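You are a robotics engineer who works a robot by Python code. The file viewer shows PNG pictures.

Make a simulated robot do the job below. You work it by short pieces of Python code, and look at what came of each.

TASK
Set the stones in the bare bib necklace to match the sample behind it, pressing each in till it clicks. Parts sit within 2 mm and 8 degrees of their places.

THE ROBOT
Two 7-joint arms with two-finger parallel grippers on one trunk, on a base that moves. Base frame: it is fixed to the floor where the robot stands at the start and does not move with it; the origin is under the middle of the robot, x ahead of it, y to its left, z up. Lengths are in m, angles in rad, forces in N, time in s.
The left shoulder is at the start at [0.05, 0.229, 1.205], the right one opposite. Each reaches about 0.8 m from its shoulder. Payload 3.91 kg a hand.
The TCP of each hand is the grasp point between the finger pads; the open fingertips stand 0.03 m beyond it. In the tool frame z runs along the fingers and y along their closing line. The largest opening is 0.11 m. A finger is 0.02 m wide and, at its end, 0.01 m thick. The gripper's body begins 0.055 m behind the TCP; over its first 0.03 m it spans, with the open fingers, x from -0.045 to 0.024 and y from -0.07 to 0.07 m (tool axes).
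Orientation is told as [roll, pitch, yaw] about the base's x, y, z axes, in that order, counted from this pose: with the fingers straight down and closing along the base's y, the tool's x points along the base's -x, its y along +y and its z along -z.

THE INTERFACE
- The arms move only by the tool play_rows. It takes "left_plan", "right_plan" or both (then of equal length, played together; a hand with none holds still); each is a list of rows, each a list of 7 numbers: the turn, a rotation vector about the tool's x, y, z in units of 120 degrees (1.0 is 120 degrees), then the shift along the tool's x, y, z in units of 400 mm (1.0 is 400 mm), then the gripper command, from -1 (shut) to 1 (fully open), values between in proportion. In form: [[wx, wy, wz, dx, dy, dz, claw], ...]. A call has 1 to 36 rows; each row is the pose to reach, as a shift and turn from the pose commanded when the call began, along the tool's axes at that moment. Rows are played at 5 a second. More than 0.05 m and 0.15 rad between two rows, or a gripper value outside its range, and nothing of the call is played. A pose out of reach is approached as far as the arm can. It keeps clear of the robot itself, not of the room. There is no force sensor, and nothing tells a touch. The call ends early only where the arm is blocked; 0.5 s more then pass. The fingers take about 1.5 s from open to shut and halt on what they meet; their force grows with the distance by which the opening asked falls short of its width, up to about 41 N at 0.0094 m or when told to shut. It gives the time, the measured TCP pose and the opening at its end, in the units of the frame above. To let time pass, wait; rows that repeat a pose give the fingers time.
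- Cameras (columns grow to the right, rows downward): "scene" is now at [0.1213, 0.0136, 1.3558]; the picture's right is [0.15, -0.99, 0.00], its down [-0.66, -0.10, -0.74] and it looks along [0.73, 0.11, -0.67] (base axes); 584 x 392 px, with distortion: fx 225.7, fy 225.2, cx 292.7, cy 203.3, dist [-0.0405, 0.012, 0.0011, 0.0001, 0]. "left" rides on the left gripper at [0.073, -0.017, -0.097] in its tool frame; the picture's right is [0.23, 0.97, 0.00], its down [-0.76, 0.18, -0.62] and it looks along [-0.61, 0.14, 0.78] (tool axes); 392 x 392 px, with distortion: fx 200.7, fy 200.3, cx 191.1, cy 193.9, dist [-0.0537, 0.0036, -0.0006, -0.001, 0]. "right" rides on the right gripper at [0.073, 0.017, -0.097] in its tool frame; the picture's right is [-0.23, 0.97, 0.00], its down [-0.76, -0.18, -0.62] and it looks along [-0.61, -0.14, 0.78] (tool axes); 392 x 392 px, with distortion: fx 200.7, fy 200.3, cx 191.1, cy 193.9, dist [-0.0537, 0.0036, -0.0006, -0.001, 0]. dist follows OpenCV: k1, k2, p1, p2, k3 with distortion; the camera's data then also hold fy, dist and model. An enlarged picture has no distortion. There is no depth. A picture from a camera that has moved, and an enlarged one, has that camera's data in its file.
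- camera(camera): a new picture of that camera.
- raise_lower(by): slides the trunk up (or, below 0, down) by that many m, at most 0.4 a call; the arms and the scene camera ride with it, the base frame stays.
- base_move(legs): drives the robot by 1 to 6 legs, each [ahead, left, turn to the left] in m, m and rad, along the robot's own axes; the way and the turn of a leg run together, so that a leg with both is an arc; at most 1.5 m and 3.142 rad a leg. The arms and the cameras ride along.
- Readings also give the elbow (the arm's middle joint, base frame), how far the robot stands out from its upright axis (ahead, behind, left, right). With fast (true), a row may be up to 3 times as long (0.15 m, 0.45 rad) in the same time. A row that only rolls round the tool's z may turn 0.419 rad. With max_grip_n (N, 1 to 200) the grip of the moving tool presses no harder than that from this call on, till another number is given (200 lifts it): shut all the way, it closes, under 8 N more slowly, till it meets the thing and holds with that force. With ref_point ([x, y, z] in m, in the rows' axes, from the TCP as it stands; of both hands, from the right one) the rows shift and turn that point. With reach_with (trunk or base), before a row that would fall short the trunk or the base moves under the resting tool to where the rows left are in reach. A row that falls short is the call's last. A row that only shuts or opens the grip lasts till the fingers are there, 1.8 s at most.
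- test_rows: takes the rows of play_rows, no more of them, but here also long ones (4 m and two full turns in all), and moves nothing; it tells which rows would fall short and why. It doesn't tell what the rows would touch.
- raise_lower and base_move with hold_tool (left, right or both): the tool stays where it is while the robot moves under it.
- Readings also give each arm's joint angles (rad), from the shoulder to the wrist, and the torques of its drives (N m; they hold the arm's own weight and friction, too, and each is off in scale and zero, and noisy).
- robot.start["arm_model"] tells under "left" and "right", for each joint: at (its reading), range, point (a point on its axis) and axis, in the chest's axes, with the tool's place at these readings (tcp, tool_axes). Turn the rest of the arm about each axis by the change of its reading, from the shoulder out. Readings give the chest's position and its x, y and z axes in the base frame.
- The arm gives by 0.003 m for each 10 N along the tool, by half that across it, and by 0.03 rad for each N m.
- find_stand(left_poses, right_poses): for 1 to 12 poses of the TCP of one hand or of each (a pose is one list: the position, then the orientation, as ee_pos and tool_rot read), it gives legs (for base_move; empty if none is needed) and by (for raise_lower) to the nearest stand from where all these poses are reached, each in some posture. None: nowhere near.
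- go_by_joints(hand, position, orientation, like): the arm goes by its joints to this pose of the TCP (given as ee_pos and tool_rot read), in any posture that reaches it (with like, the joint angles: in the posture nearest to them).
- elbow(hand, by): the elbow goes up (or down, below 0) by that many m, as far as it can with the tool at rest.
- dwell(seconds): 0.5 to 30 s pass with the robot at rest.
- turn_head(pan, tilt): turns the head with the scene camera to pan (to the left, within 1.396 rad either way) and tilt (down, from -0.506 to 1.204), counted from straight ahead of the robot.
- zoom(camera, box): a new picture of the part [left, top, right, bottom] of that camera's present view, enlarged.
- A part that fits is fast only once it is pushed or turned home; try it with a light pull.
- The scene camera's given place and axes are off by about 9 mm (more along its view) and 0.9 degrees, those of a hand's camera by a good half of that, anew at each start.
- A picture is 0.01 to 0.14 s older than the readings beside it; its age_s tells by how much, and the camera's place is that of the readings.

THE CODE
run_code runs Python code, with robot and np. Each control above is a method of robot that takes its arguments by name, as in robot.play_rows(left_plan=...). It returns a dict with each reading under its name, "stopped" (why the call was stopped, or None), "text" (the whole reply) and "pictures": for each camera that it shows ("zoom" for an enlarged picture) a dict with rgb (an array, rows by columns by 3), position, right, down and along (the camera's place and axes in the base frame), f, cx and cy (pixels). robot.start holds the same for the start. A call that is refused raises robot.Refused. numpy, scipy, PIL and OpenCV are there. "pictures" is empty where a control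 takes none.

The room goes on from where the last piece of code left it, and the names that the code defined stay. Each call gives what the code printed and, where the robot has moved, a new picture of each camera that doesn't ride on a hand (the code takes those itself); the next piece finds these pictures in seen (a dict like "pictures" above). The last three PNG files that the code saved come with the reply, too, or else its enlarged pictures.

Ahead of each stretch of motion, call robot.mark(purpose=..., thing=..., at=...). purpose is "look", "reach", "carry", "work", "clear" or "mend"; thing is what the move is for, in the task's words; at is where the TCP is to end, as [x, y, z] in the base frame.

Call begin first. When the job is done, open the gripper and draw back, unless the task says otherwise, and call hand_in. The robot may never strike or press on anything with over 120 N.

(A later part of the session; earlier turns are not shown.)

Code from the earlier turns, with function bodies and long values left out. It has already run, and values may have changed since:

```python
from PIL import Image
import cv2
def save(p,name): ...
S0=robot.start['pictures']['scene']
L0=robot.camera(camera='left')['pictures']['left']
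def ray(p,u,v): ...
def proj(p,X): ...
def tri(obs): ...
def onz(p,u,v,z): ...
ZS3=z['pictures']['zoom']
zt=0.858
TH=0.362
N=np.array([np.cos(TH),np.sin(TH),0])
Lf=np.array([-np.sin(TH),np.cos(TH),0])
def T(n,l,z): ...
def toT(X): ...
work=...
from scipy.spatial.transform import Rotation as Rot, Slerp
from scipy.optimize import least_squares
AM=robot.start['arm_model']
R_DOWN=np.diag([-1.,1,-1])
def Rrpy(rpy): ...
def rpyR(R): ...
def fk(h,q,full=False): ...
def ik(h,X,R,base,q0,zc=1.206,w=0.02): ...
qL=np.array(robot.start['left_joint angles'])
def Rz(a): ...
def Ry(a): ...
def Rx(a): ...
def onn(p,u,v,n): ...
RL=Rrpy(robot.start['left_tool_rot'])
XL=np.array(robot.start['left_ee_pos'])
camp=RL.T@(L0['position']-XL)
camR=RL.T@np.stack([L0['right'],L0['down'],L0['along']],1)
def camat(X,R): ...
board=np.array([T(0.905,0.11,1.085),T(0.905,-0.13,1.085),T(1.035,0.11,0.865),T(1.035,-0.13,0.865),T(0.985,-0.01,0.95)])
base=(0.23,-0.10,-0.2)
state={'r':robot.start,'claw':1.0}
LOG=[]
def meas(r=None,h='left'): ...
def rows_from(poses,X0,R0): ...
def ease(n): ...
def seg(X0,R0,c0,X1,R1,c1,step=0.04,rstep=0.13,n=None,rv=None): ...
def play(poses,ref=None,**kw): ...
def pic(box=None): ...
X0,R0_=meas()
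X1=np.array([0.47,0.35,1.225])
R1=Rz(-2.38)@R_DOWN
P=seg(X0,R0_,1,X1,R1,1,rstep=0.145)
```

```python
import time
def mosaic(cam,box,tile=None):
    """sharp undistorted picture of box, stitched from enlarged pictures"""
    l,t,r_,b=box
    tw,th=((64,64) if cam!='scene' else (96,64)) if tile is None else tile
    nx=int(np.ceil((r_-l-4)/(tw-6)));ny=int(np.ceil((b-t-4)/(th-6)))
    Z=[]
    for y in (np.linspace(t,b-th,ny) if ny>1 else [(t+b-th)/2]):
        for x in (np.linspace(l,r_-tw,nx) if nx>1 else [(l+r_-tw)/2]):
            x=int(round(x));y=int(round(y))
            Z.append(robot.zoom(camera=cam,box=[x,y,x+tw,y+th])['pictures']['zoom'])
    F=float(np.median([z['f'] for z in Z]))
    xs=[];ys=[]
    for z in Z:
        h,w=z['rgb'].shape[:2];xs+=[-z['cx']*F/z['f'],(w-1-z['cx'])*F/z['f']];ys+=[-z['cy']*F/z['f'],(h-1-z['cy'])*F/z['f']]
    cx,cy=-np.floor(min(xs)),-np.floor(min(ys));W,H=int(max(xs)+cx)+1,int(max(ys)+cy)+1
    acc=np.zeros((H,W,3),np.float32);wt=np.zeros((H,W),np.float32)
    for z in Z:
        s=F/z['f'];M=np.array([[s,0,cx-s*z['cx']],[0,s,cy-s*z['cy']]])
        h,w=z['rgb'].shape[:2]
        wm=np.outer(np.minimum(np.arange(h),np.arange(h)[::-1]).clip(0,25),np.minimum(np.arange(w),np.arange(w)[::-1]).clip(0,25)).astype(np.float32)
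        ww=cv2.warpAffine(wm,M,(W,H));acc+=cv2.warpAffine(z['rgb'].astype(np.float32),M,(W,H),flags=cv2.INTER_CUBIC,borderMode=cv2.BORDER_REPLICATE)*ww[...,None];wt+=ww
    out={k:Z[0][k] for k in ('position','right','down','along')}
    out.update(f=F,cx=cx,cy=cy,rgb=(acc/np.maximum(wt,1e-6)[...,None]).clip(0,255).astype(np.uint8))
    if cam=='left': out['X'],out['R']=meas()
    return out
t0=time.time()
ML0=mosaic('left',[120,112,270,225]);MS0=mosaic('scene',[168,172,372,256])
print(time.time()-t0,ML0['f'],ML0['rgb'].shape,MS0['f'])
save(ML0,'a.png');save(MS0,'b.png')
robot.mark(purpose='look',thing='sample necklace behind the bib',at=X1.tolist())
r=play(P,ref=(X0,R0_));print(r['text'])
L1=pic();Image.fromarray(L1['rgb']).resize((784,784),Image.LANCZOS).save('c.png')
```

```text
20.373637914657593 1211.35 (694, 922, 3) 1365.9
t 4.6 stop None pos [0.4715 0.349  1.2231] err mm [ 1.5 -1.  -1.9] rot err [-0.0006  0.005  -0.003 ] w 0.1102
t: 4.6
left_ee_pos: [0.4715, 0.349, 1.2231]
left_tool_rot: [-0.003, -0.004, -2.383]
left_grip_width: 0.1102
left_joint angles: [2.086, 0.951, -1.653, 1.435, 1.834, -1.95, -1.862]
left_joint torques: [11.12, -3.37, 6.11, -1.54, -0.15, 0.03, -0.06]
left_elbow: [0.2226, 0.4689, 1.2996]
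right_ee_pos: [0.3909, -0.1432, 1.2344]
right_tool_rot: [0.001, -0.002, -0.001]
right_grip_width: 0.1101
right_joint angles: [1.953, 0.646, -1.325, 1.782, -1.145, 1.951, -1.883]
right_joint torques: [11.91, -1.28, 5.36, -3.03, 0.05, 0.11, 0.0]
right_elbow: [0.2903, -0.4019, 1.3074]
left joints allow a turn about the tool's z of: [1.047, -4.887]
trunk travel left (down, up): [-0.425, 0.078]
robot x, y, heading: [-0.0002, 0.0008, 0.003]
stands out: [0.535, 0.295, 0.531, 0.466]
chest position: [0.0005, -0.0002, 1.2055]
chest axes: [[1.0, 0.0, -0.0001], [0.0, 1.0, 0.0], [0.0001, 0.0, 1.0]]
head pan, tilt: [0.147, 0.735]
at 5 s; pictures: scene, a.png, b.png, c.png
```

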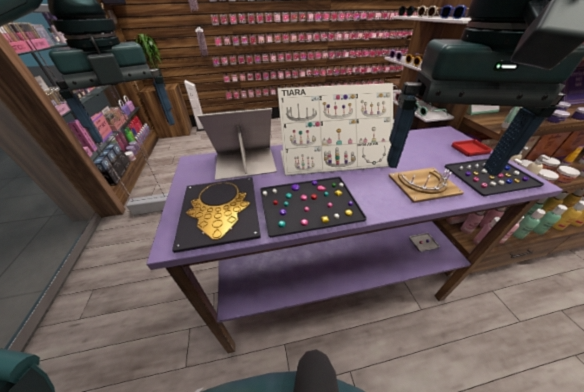

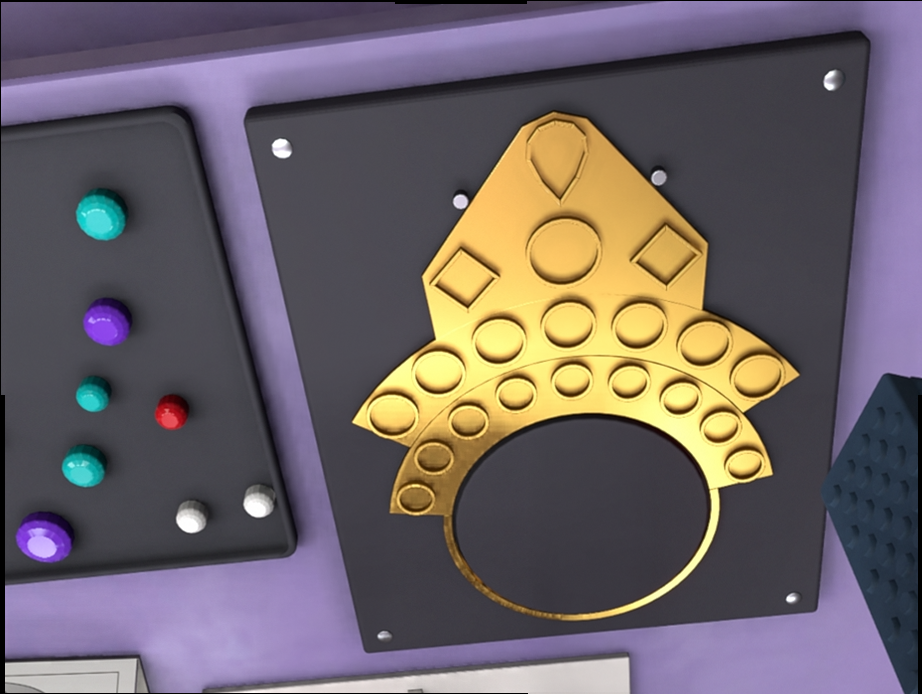

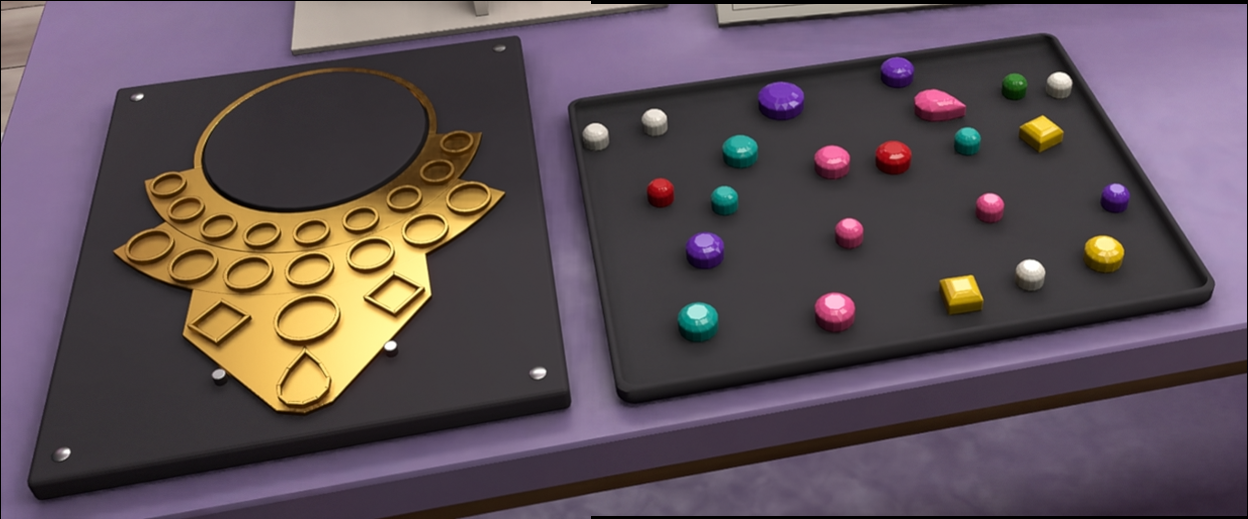

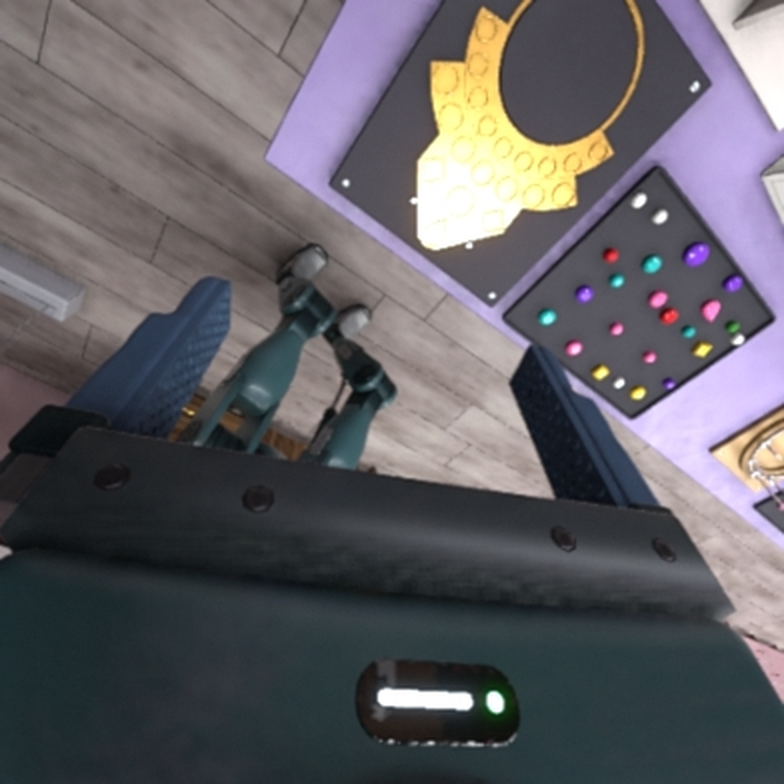

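```python
print('feet',onz(L1,157,123,0.02),onz(L1,182,154,0.02),'knee',[onz(L1,160,160,z_) for z_ in (0.3,0.45)])
ML1=mosaic('left',[160,0,392,215]);save(ML1,'a.png')
robot.mark(purpose='reach',thing='working stand at the bib necklace and its stone tray',at=[0.76,0.15,1.22])
# one arc: 0.23 ahead, 0.10 to the right, turned 0.2 to the right
a=-0.2;d=Rz(-a/2)@np.array([0.235,-0.10,0])*((a/2)/np.sin(a/2))
print(d)
r=robot.base_move(legs=[[float(d[0]),float(d[1]),a]]);state['r']=r;print(r['text'])
```

```text
feet [0.0691 0.1584 0.02  ] [ 0.0759 -0.1156  0.02  ] knee [array([0.0416, 0.0361, 0.3   ]), array([0.1106, 0.0913, 0.45  ])]
[ 0.2442 -0.0762  0.    ]
t: 6.8
left_ee_pos: [0.7668, 0.1465, 1.223]
left_tool_rot: [-0.005, -0.005, -2.581]
left_grip_width: 0.1102
left_joint angles: [2.086, 0.949, -1.653, 1.433, 1.834, -1.95, -1.861]
left_joint torques: [11.69, -4.04, 5.88, -1.78, -0.03, -0.03, -0.03]
left_elbow: [0.5474, 0.3166, 1.2999]
right_ee_pos: [0.5904, -0.3189, 1.2332]
right_tool_rot: [0.001, 0.0, -0.199]
right_grip_width: 0.1101
right_joint angles: [1.953, 0.646, -1.325, 1.782, -1.145, 1.951, -1.883]
right_joint torques: [11.73, -1.77, 5.14, -3.25, 0.03, 0.07, -0.04]
right_elbow: [0.4381, -0.5513, 1.3069]
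trunk travel left (down, up): [-0.424, 0.079]
robot x, y, heading: [0.2359, -0.1005, -0.199]
stands out: [0.535, 0.295, 0.531, 0.466]
chest position: [0.2358, -0.1012, 1.2044]
chest axes: [[0.9799, -0.1993, -0.0006], [0.1993, 0.9799, 0.0002], [0.0006, -0.0003, 1.0]]
head pan, tilt: [0.147, 0.735]
at 7 s; pictures: scene, a.png
```

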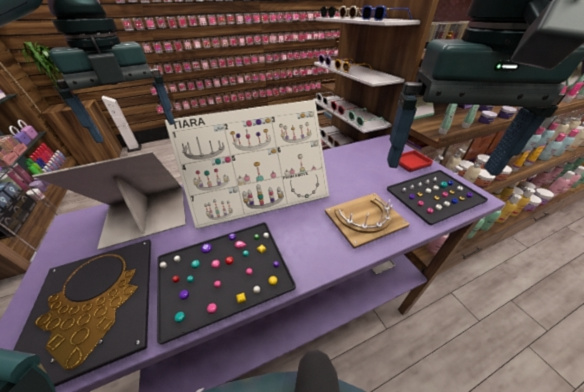

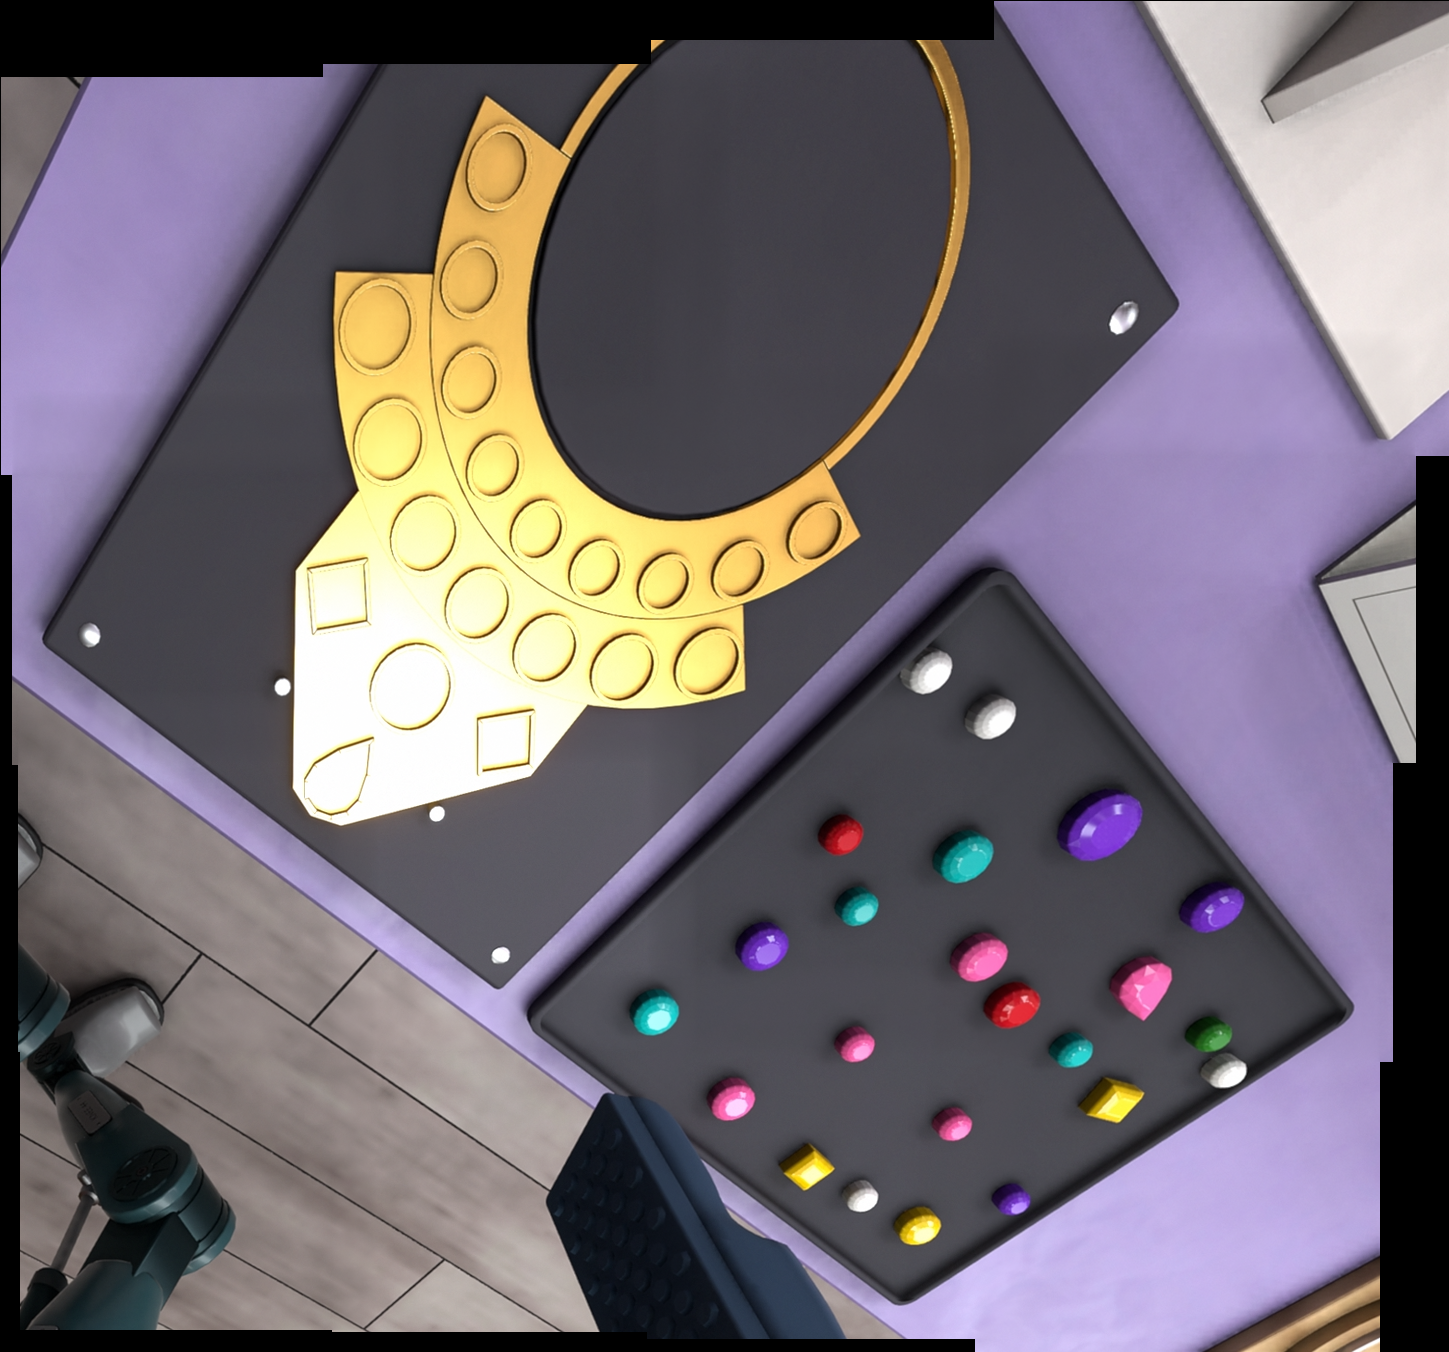

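```python
L2=pic();Image.fromarray(L2['rgb']).resize((784,784),Image.LANCZOS).save('c.png')
X0,R0_=meas();print(toT(X0))
Rlook=Rz(TH)@Ry(-0.3)@Rz(-np.pi+0.2)@R_DOWN;Xlook=T(0.985,0.02,1.155)
def bez(pts,s):
    pts=[np.array(p,float) for p in pts]
    while len(pts)>1: pts=[a+(b-a)*s for a,b in zip(pts[:-1],pts[1:])]
    return pts[0]
def curve(pts,R0,R1,c0,c1,step=0.04,rstep=0.13,rv=None,n=None,rs=(0,1)):
    if rv is None: rv=Rot.from_matrix(R1@R0.T).as_rotvec()
    ss=np.linspace(0,1,200);C=np.array([bez(pts,s) for s in ss]);Ls=np.r_[0,np.cumsum(np.linalg.norm(np.diff(C,axis=0),axis=1))]
    if n is None: n=int(max(2,np.ceil(1.25*max(Ls[-1]/step,np.linalg.norm(rv)/rstep/(rs[1]-rs[0])))))
    out=[]
    for s in ease(n):
        u=np.interp(s*Ls[-1],Ls,ss);sr=np.clip((s-rs[0])/(rs[1]-rs[0]),0,1)
        out.append((bez(pts,u),Rot.from_rotvec(rv*sr).as_matrix()@R0,c0+(c1-c0)*sr))
    return out
P=curve([X0,T(0.88,0.02,1.22),Xlook],R0_,Rlook,1,1)
print([toT(p[0]).round(3).tolist() for p in P])
print(robot.test_rows(left_plan=rows_from(P,X0,R0_))['text'])
```

```text
[ 0.769  -0.1346  1.223 ]
[[0.781, -0.118, 1.222], [0.799, -0.095, 1.221], [0.823, -0.069, 1.218], [0.85, -0.042, 1.212], [0.88, -0.017, 1.204], [0.912, 0.002, 1.193], [0.942, 0.014, 1.179], [0.967, 0.019, 1.166], [0.985, 0.02, 1.155]]
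every row is in reach
at 7 s; pictures: scene, c.png
```

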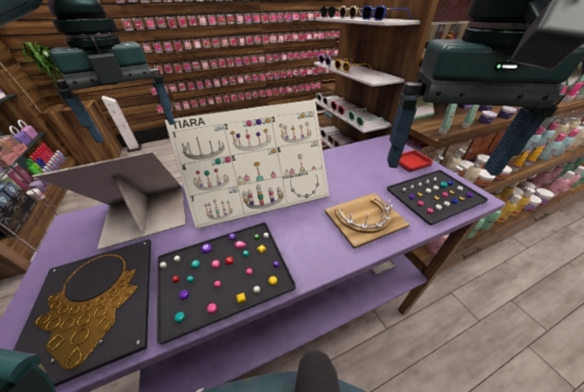

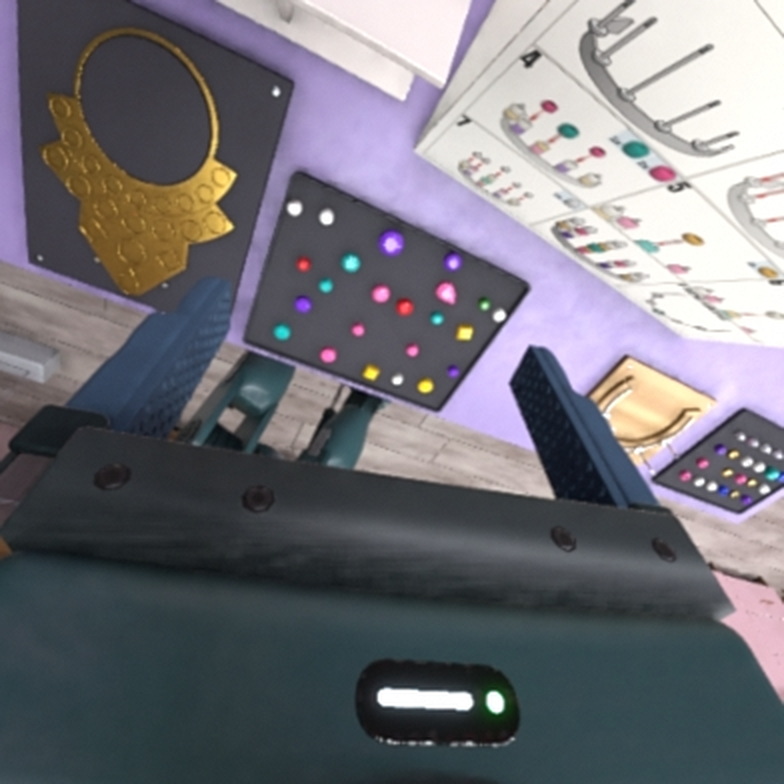

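```python
ML2=mosaic('left',[8,5,272,210]);save(ML2,'a.png')
robot.mark(purpose='look',thing='sample necklace on the easel',at=Xlook.tolist())
r=play(P,ref=(X0,R0_))
L3=pic();Image.fromarray(L3['rgb']).resize((784,784),Image.LANCZOS).save('c.png')
```

```text
t 9.0 stop None pos [0.9139 0.3665 1.1528] err mm [-0.2 -1.  -2.2] rot err [-0.0053  0.     -0.0048] w 0.1102
at 9 s; pictures: scene, a.png, c.png
```

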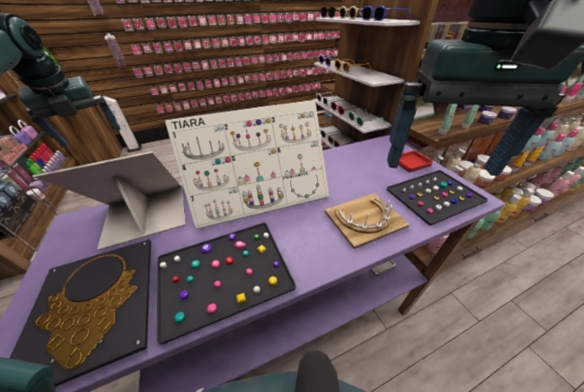

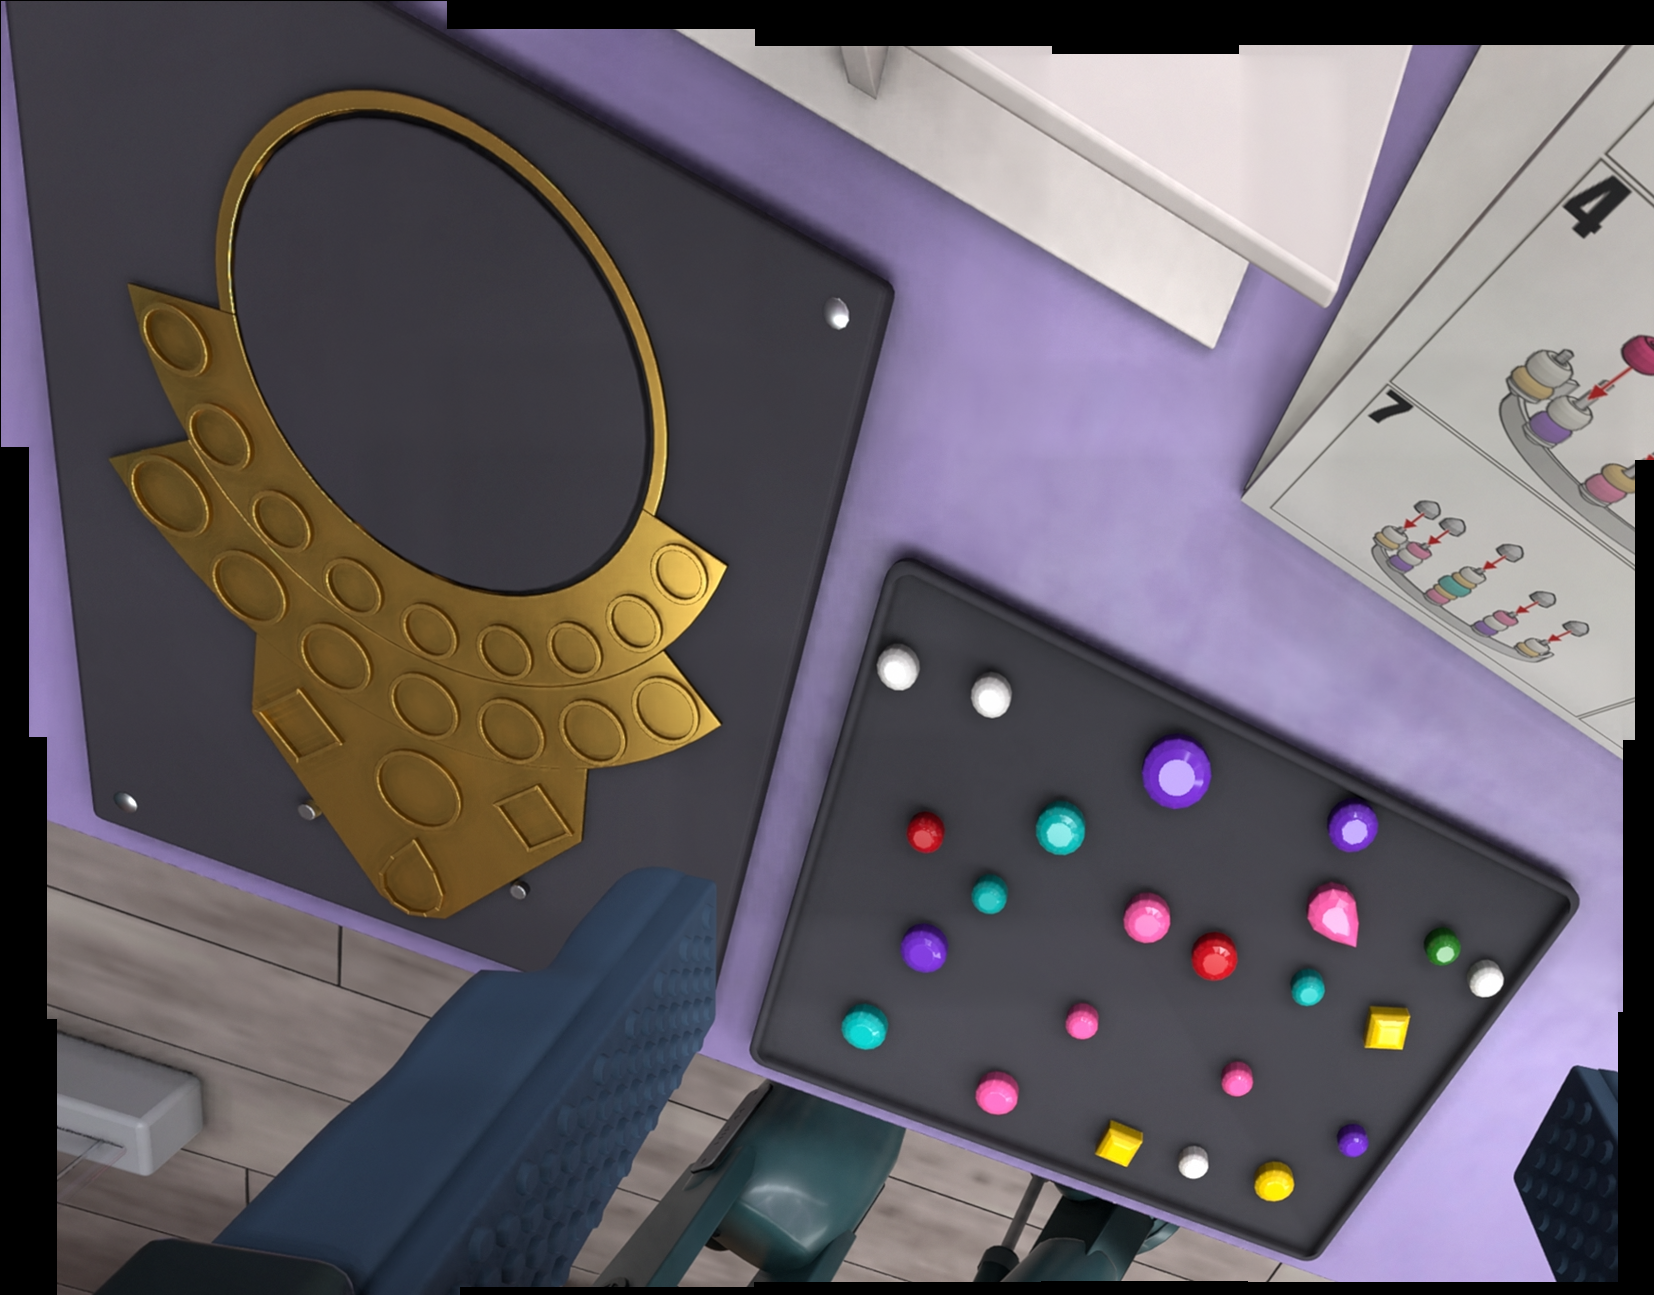

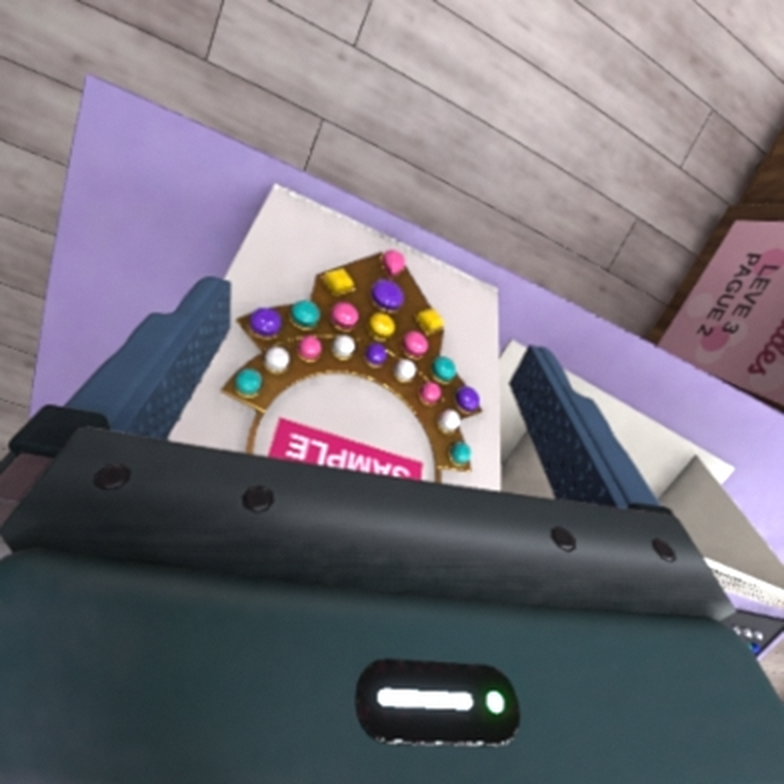

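```python
ML3=mosaic('left',[105,115,250,245]);Image.fromarray(ML3['rgb'][::-1,::-1]).save('a.png')
```

```text
at 9 s; pictures: a.png
```

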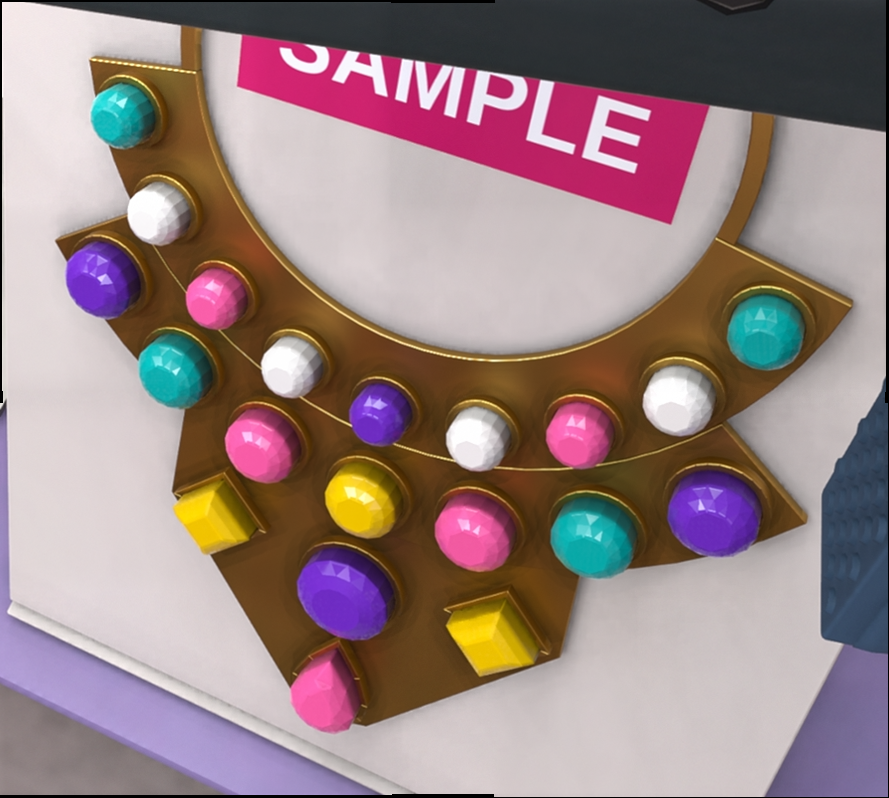

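```python
OBS={}
def addobs(name,p,d): OBS.setdefault(name,{'p':p,'o':{}})['o'].update(d)
def rowobs(pre,l): return {f'{pre}{i}':uv for i,uv in enumerate(l)}   # index 0 = left end
addobs('ML0',ML0,{**dict(nr=(281.5,148),nl=(833,80),fr=(384.5,636),fl=(793,598.5),pr=(460.5,201.5),pl=(659,177),SR=(466,278),SL=(667,255),BIG=(563.5,251)),
 **rowobs('A',[(415.5,497),(434,458),(469,420),(516,394),(572,380),(629.5,381),(681,397),(721,426),(744,464)][::-1]),
 **rowobs('B',[(393.5,414),(437.5,371),(499.5,340),(568.5,323),(639,324),(704,342),(757,375)][::-1])})
addobs('ML1',ML1,{**dict(nl=(90,635),nr=(500.5,955),fr=(1123.5,317),pl=(282,687),pr=(437,813.5),BIG=(410,686),SL=(338,595),SR=(505,741)),
 **rowobs('A',[(498,166),(471,279),(470,381),(493,466),(537,529),(595,568),(664,581),(739,568),(816,531)]),
 **rowobs('B',[(376,325),(389,439),(424,533),(477,602),(545,648),(623,667),(708,661)])})
addobs('ML2',ML2,{**dict(nl=(125,802),fr=(837,313),pl=(307,811),pr=(518,890),BIG=(419,789),SL=(300,725),SR=(534,818)),
 **rowobs('A',[(176,339),(220,436),(282,520),(354,586),(431,630),(506,651),(575,647),(634,621),(679,573)]),
 **rowobs('B',[(171,494),(249,587),(336,656),(424,704),(512,730),(594,732),(666,709)])})
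# table facets of stones
addobs('ML2',ML2,dict(w1=(897,667),w2=(991,697),vL=(1177,777),v2=(1354.5,831),t2=(1059,833),rs=(923,836),ts1=(988,897),v1=(922,950),t1=(862,1030),p1=(996,1097),p2=(1147,921),rm=(1215,962),ts2=(1309,992),g=(1445,953),w4=(1489,982),ps1=(1082,1025),ps2=(1239,1083),w3=(1194,1166),y=(1275,1186),vs=(1355,1144),q1=(1120,1145),q2=(1390,1031)))
addobs('ML1',ML1,dict(w1=(932,674),w2=(997,720),vL=(1107,828),v2=(1219,911),t2=(969,862),rs=(846,838),ts1=(863,911),v1=(767,950),t1=(658,1018),p1=(736,1106),p2=(986,961),rm=(1019,1009),ts2=(1078,1054),g=(1216,1039),w4=(1230,1074),ps1=(860,1050),ps2=(958,1128),w3=(865,1200),y=(923,1230),vs=(1018,1204),q1=(812,1170),q2=(1118,1103)))
addobs('ML0',ML0,dict(t1=(99,218),v1=(106,326),ts1=(91,398),rs=(170,416),t2=(82,470),vL=(42,542),w2=(190,521),w1=(259,505)))
for k in OBS:
    p=OBS[k]['p'];print(k,p['R'].T@(p['position']-p['X']),(p['R'].T@np.stack([p['right'],p['down'],p['along']],1)).ravel())
```

```text
ML0 [ 0.074  -0.0177 -0.0971] [ 0.2289 -0.7633 -0.6042  0.9735  0.1807  0.1405  0.002  -0.6203  0.7844]
ML1 [ 0.0704 -0.0185 -0.0964] [ 0.2264 -0.7601 -0.609   0.974   0.1777  0.1403  0.0015 -0.625   0.7806]
ML2 [ 0.073  -0.0178 -0.098 ] [ 0.2268 -0.7618 -0.6069  0.974   0.1771  0.1415 -0.0003 -0.6232  0.782 ]
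at 9 s; pictures: none, as the robot has not moved
```

```python
print(state['r']['left_ee_pos'],state['r']['left_tool_rot'],state['r']['left_joint angles'],state['r']['chest position'])
for i in range(3):
    r=robot.camera(camera='left');p=r['pictures']['left']
    print(r.keys() if i==0 else '',r.get('t'),r.get('left_ee_pos'),r.get('left_tool_rot'),p['position'],p['along'])
print(r['text'])
X,R=meas();print(R.T@(p['position']-X),(R.T@np.stack([p['right'],p['down'],p['along']],1)).ravel())
print(ML3['position'],L3['position'])
```

```text
[0.9139, 0.3665, 1.1528] [0.066, 0.291, -2.574] [1.901, 0.892, -1.745, 0.604, 1.546, -1.496, -2.688] [0.2357, -0.1011, 1.2045]
dict_keys(['stopped', 'text', 'taken', 'pictures']) None None None [0.9357 0.4089 1.2652] [-0.1987 -0.3551 -0.9135]
 None None None [0.9357 0.4089 1.2652] [-0.1987 -0.3551 -0.9135]
 None None None [0.9357 0.4089 1.2652] [-0.1987 -0.3551 -0.9135]
taken
[ 0.0717 -0.0177 -0.0972] [ 0.2282 -0.7624 -0.6055  0.9736  0.1794  0.1412  0.0008 -0.6217  0.7833]
[0.9357 0.4089 1.2652] [0.9357 0.4089 1.2652]
at 9 s; pictures: none, as the robot has not moved
```

```python
CAMP=np.array([0.073,-0.0175,-0.097])
Cm=np.mean([OBS[k]['p']['R'].T@np.stack([OBS[k]['p'][a] for a in('right','down','along')],1) for k in OBS]+[ML3['R'].T@np.stack([ML3[a] for a in('right','down','along')],1)],0)
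U,_,Vt=np.linalg.svd(Cm);CAMR=U@Vt;print(CAMR)
def Cof(p): return np.stack([p['right'],p['down'],p['along']],1)
def toolpose_nom(p):
    # mean of the TCP reading and of the pose implied by the picture's own data
    C=Cof(p);U,_,Vt=np.linalg.svd(C);C=U@Vt
    Rc=C@CAMR.T
    Rm=Rot.from_matrix(np.stack([Rc,p['R']])).mean().as_matrix()
    Xc=p['position']-Rc@CAMP
    return (Xc+p['X'])/2,Rm
def camfrom(X,R,m):
    return X+R@(CAMP+m[:3]),R@Rot.from_rotvec(m[3:6]).as_matrix()@CAMR
def pj(p,o,C,P):
    c=(np.atleast_2d(P)-o)@C;return np.stack([p['f']*c[:,0]/c[:,2]+p['cx'],p['f']*c[:,1]/c[:,2]+p['cy']],1)
def bundle(names,spx=1.0,extra=None):
    keys=sorted({k for n in names for k in OBS[n]['o']});keys=[k for k in keys if sum(k in OBS[n]['o'] for n in names)>=2]
    P0=np.array([tri([(OBS[n]['p'],*OBS[n]['o'][k]) for n in names if k in OBS[n]['o']])[0] for k in keys])
    nom=[toolpose_nom(OBS[n]['p']) for n in names]
    idx=[[keys.index(k) for k in OBS[n]['o'] if k in keys] for n in names];uv=[np.array([OBS[n]['o'][k] for k in OBS[n]['o'] if k in keys]) for n in names]
    nn=len(names)
    def f(x,det=False):
        m=x[:6];d=x[6:6+6*nn].reshape(nn,6);P=x[6+6*nn:].reshape(-1,3)
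        res=[m[:3]/0.004,m[3:]/0.008,(d[:,:3]/0.0007).ravel(),(d[:,3:]/0.0018).ravel()];E=[]
        for i,n in enumerate(names):
            X=nom[i][0]+d[i,:3];R=Rot.from_rotvec(d[i,3:]).as_matrix()@nom[i][1]
            o,C=camfrom(X,R,m);e=pj(OBS[n]['p'],o,C,P[idx[i]])-uv[i];E.append(e);res.append(e.ravel()/spx)
        if extra: res.append(extra(m,dict(zip(keys,P))))
        return E if det else np.concatenate(res)
    s=least_squares(f,np.r_[np.zeros(6+6*nn),P0.ravel()],x_scale=1e-3,loss='soft_l1',f_scale=2.)
    cov=np.linalg.inv(s.jac.T@s.jac)
    print('mount',s.x[:6]*1000,'+-',np.sqrt(np.diag(cov))[:6]*1000)
    for n,e,d in zip(names,f(s.x,True),s.x[6:6+6*nn].reshape(nn,6)):
        print(n,'rms',np.sqrt((e**2).mean()).round(2),'max',np.abs(e).max().round(1),(d*1000).round(1))
    cams={}
    for i,n in enumerate(names):
        d=s.x[6+6*i:12+6*i];X=nom[i][0]+d[:3];R=Rot.from_rotvec(d[3:]).as_matrix()@nom[i][1];o,C=camfrom(X,R,s.x[:6])
        cams[n]=dict(OBS[n]['p'],position=o,right=C[:,0],down=C[:,1],along=C[:,2],X=X,R=R)
    return s.x[:6],dict(zip(keys,s.x[6+6*nn:].reshape(-1,3))),cams
MOUNT,PT,CAMS=bundle(['ML0','ML1','ML2'])
for k,v in PT.items(): print(k,toT(v))
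```

```text
[[ 0.2276 -0.7619 -0.6064]
 [ 0.9738  0.1787  0.1409]
 [ 0.001  -0.6226  0.7826]]
mount [ 1.0702 -0.6198  0.0004 -4.3926  9.7884 -1.4853] +- [1.1369 1.035  4.     1.6747 2.0849 3.3853]
ML0 rms 0.47 max 1.3 [-0.  -0.  -0.6 -0.   0.7 -0. ]
ML1 rms 0.56 max 2.5 [ 0.   0.   0.2  0.7 -1.4 -0.3]
ML2 rms 0.5 max 1.5 [-0.  -0.   0.3 -0.8  1.7  0.5]
A0 [0.7057 0.1568 0.8955]
A1 [0.6838 0.146  0.8954]
A2 [0.6665 0.129  0.8949]
A3 [0.6553 0.1075 0.8948]
A4 [0.6515 0.0833 0.8947]
A5 [0.6551 0.0592 0.8948]
A6 [0.6662 0.0377 0.8946]
A7 [0.6834 0.0203 0.8952]
A8 [0.7047 0.009  0.8952]
B0 [0.6597 0.1612 0.8949]
B1 [0.6408 0.1391 0.8951]
B2 [0.6288 0.1126 0.8945]
B3 [0.6245 0.084  0.8944]
B4 [0.6283 0.0547 0.8947]
B5 [0.6399 0.0277 0.8945]
B6 [0.6588 0.0055 0.8948]
BIG [0.5916 0.084  0.8945]
SL [0.5985 0.1239 0.8951]
SR [0.5981 0.0439 0.895 ]
fr [ 0.7933 -0.0199  0.891 ]
g [ 0.6925 -0.3025  0.8896]
nl [0.5385 0.1852 0.8923]
nr [ 0.5371 -0.0179  0.8912]
p1 [ 0.5477 -0.1587  0.8904]
p2 [ 0.6539 -0.1851  0.8896]
pl [0.5653 0.1213 0.8957]
pr [0.5651 0.046  0.8956]
ps1 [ 0.598  -0.1798  0.8896]
ps2 [ 0.5997 -0.255   0.8887]
q1 [ 0.5454 -0.2207  0.8883]
q2 [ 0.6505 -0.3025  0.888 ]
rm [ 0.6495 -0.2179  0.89  ]
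rs [ 0.6502 -0.0919  0.8899]
t1 [ 0.556  -0.0945  0.89  ]
t2 [ 0.6731 -0.1391  0.8902]
ts1 [ 0.6366 -0.1233  0.8898]
ts2 [ 0.6531 -0.2606  0.8895]
v1 [ 0.6032 -0.1064  0.8895]
v2 [ 0.7213 -0.242   0.8893]
vL [ 0.7117 -0.171   0.8899]
vs [ 0.5922 -0.3198  0.8891]
w1 [ 0.7041 -0.0649  0.8889]
w2 [ 0.7089 -0.0985  0.8894]
w3 [ 0.5494 -0.2571  0.8889]
w4 [ 0.6881 -0.3279  0.888 ]
y [ 0.5551 -0.2975  0.8891]
at 9 s; pictures: none, as the robot has not moved
```

```python
FA=pic([70,130,134,194]);FB=pic([245,160,309,224])
def toolcam(p,m=None):
    m=MOUNT if m is None else m
    o,C=camfrom(np.zeros(3),np.eye(3),m);q={k:v for k,v in p.items()};q.update(position=o,right=C[:,0],down=C[:,1],along=C[:,2]);return q
def draw(p,pts,s=2,col=(0,255,0),gain=1.0,img=None,r=3):
    im=cv2.resize((p['rgb']*gain).clip(0,255).astype(np.uint8),None,fx=s,fy=s,interpolation=cv2.INTER_CUBIC) if img is None else img
    for u,v in proj(p,np.array(pts)): cv2.circle(im,(int(round(((u+.5)*s-.5)*16)),int(round(((v+.5)*s-.5)*16))),r*16,col,1,cv2.LINE_AA,4)
    return im
ims=[]
for F,sg in ((FA,-1),(FB,1)):
    pts=[[x,sg*y,0.03] for x in(-.01,.01) for y in (0.0551,0.0651)]
    ims.append(draw(toolcam(F),pts,gain=1.6));print(proj(toolcam(F),np.array(pts)))
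Image.fromarray(np.hstack(ims)).save('a.png')
```

```text
[[273.7146 223.5454]
 [188.9983 207.3013]
 [273.3742  72.3804]
 [180.9474  52.9898]]
[[ 57.9415 202.1303]
 [125.549  215.0938]
 [124.6797  79.6667]
 [197.0206  94.8434]]
at 9 s; pictures: a.png
```

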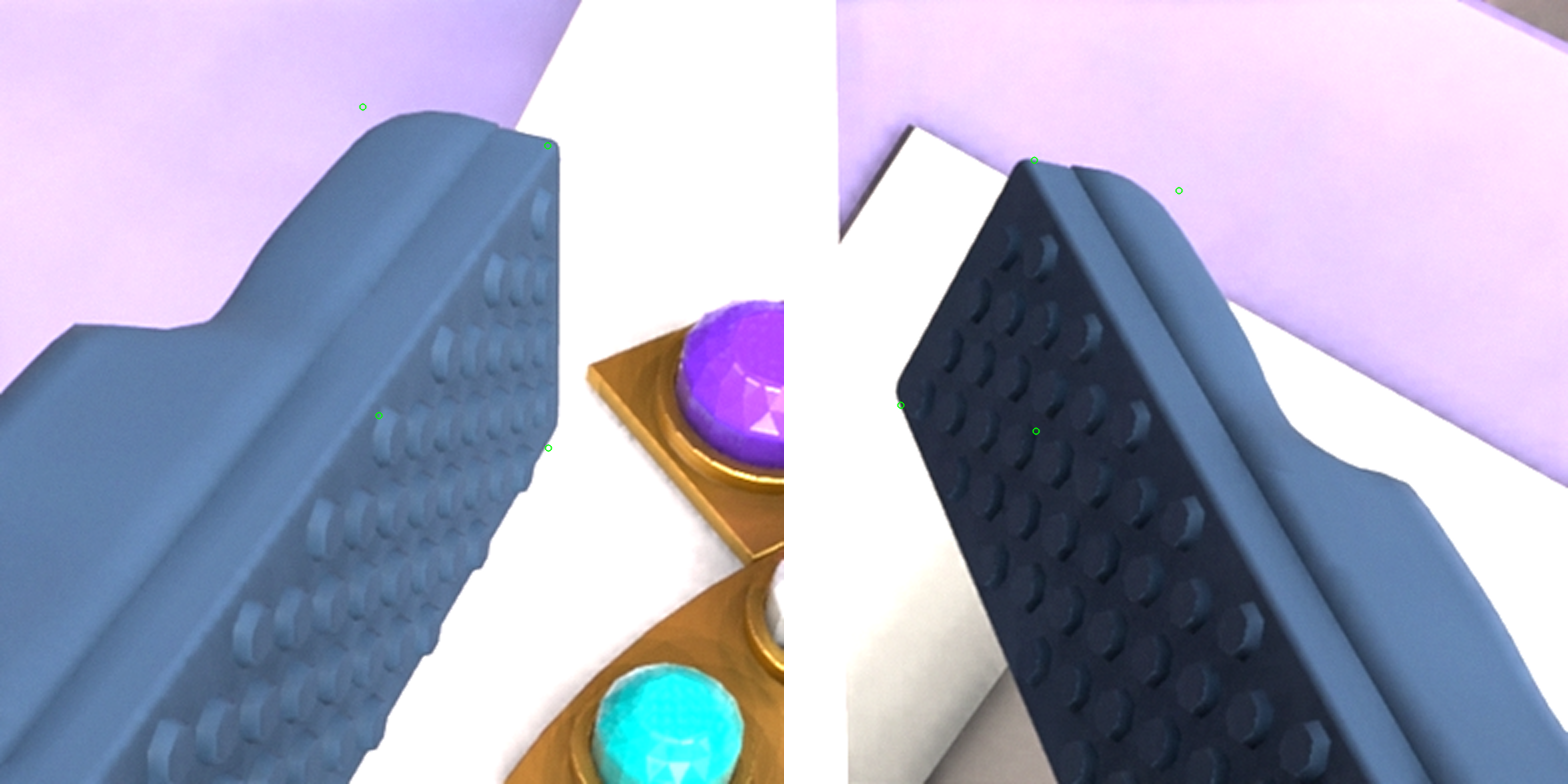

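```python
def ortho(p,n0,n1,l0,l1,z,res=0.00025):
    # picture rows run from far (n1) to near (n0), columns from left (l1) to right (l0)
    ns=np.arange(n1,n0,-res);ls=np.arange(l1,l0,-res)
    G=ns[:,None,None]*N+ls[None,:,None]*Lf+np.array([0,0,z])
    uv=proj(p,G.reshape(-1,3)).reshape(len(ns),len(ls),2).astype(np.float32)
    return cv2.remap(p['rgb'],uv[...,0],uv[...,1],cv2.INTER_CUBIC)
Image.fromarray(ortho(CAMS['ML2'],0.51,0.75,-0.36,-0.04,0.886)).save('a.png')
Image.fromarray(ortho(CAMS['ML2'],0.53,0.73,-0.02,0.19,0.8948,0.0002)).save('b.png')
Image.fromarray(ortho(CAMS['ML1'],0.51,0.75,-0.36,-0.04,0.886)).save('c.png')
```

```text
at 9 s; pictures: a.png, b.png, c.png
```

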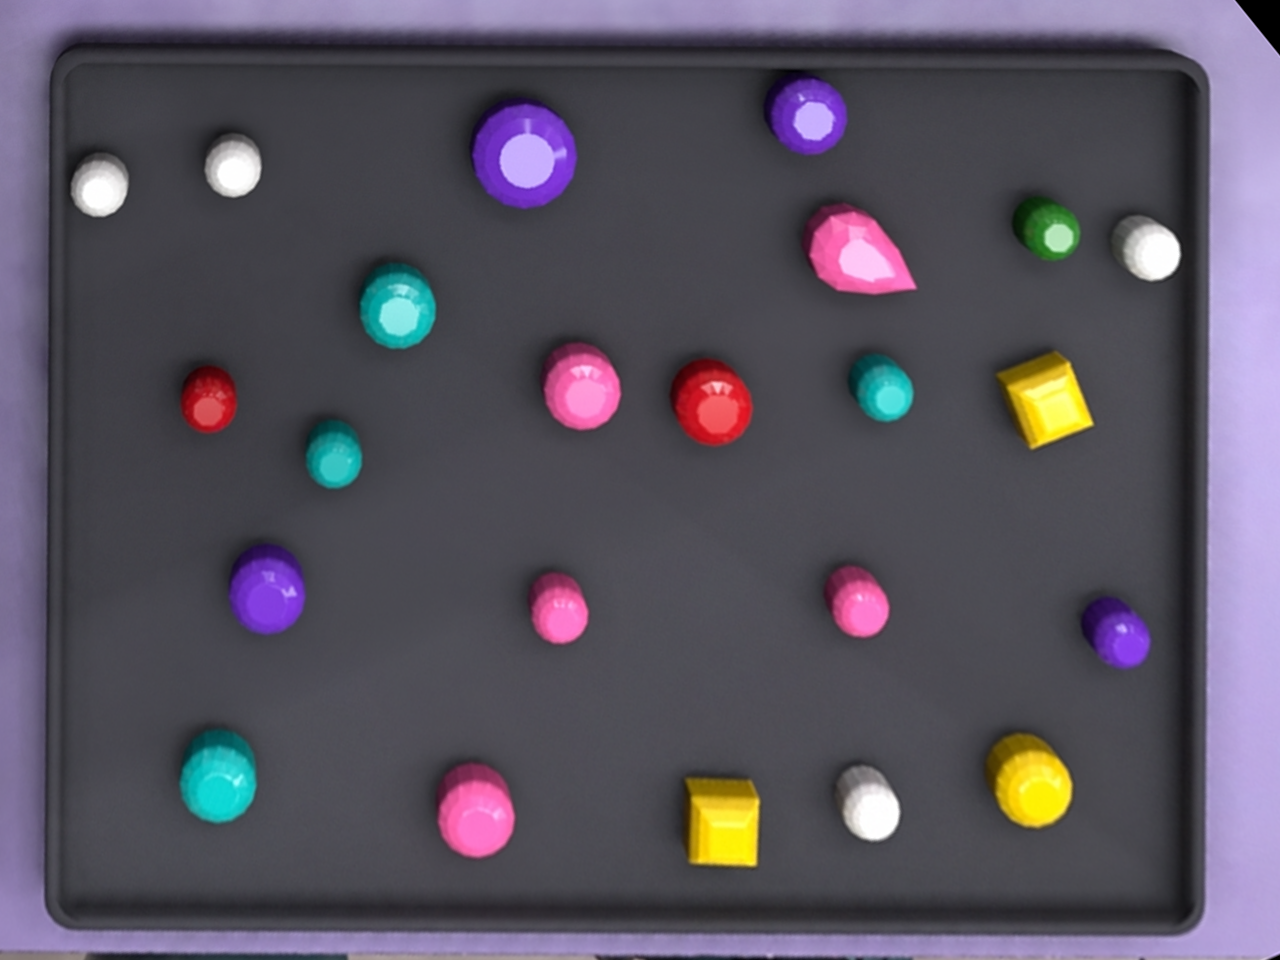

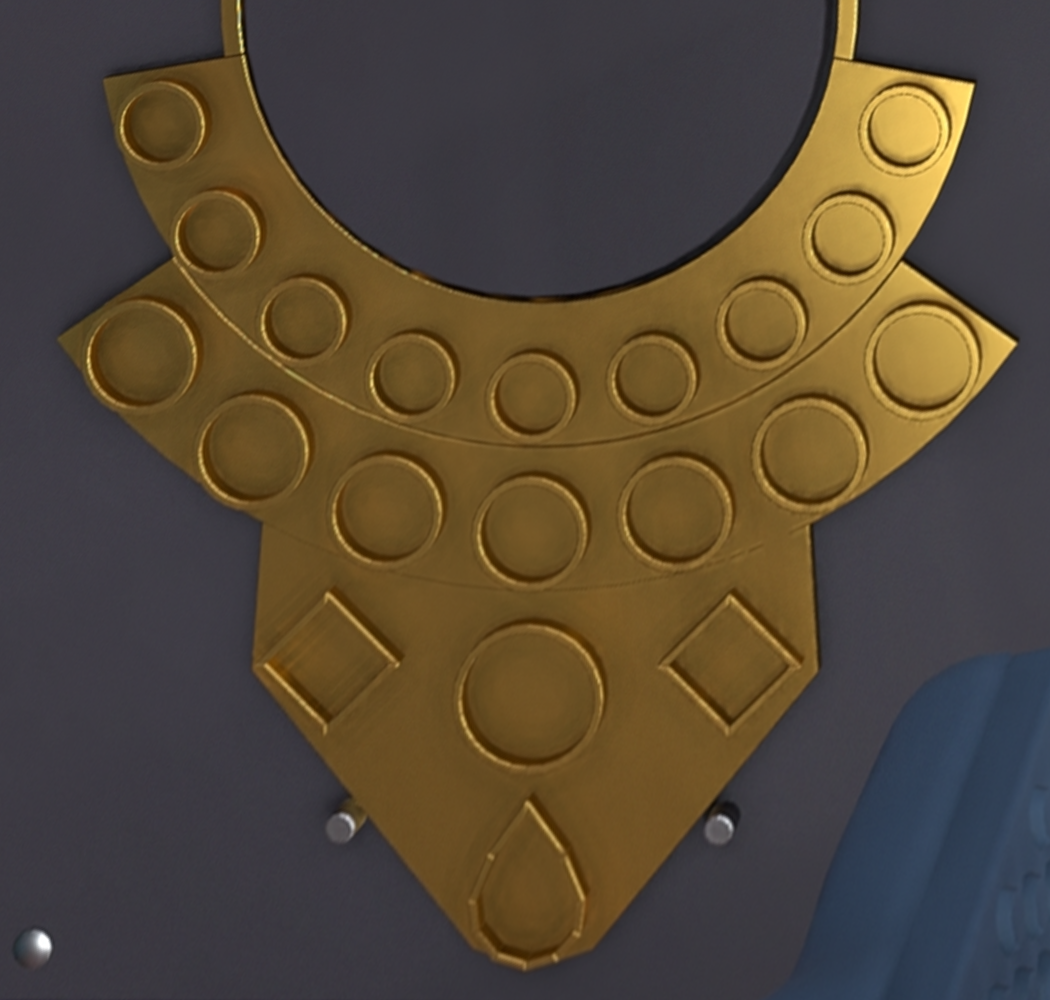

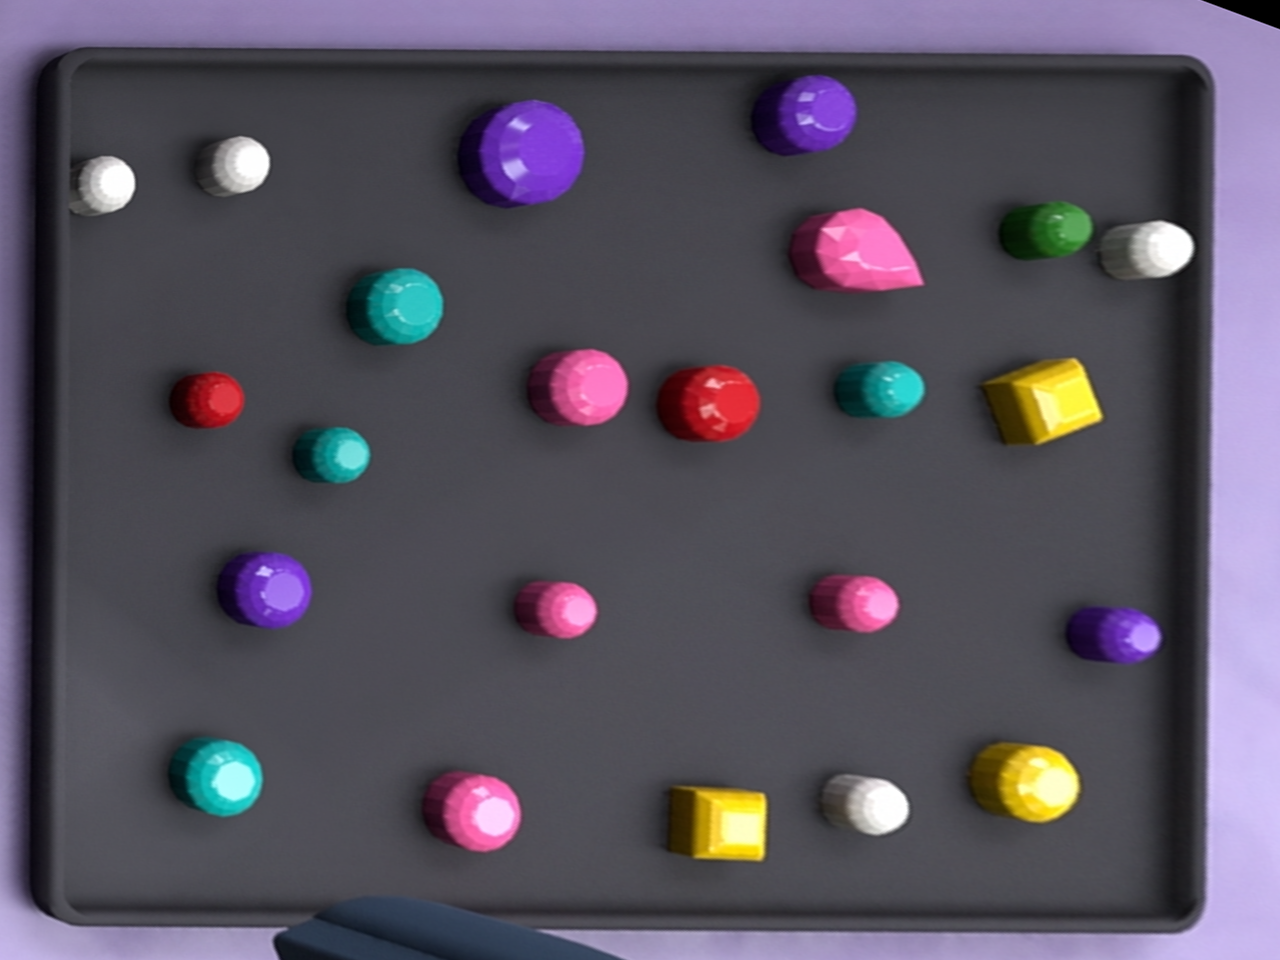

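```python
ims=[]
for k in ('ML0','ML1','ML2'):
    o=ortho(CAMS[k],0.655,0.805,0.008,0.158,0.895,0.00025);ims.append((255*(o/255.)**0.5).astype(np.uint8))
Image.fromarray(np.hstack(ims)).save('a.png')
MS1=mosaic('scene',[20,240,160,380]);Image.fromarray((255*(MS1['rgb']/255.)**0.6).astype(np.uint8)).save('b.png')
```

```text
at 9 s; pictures: a.png, b.png
```

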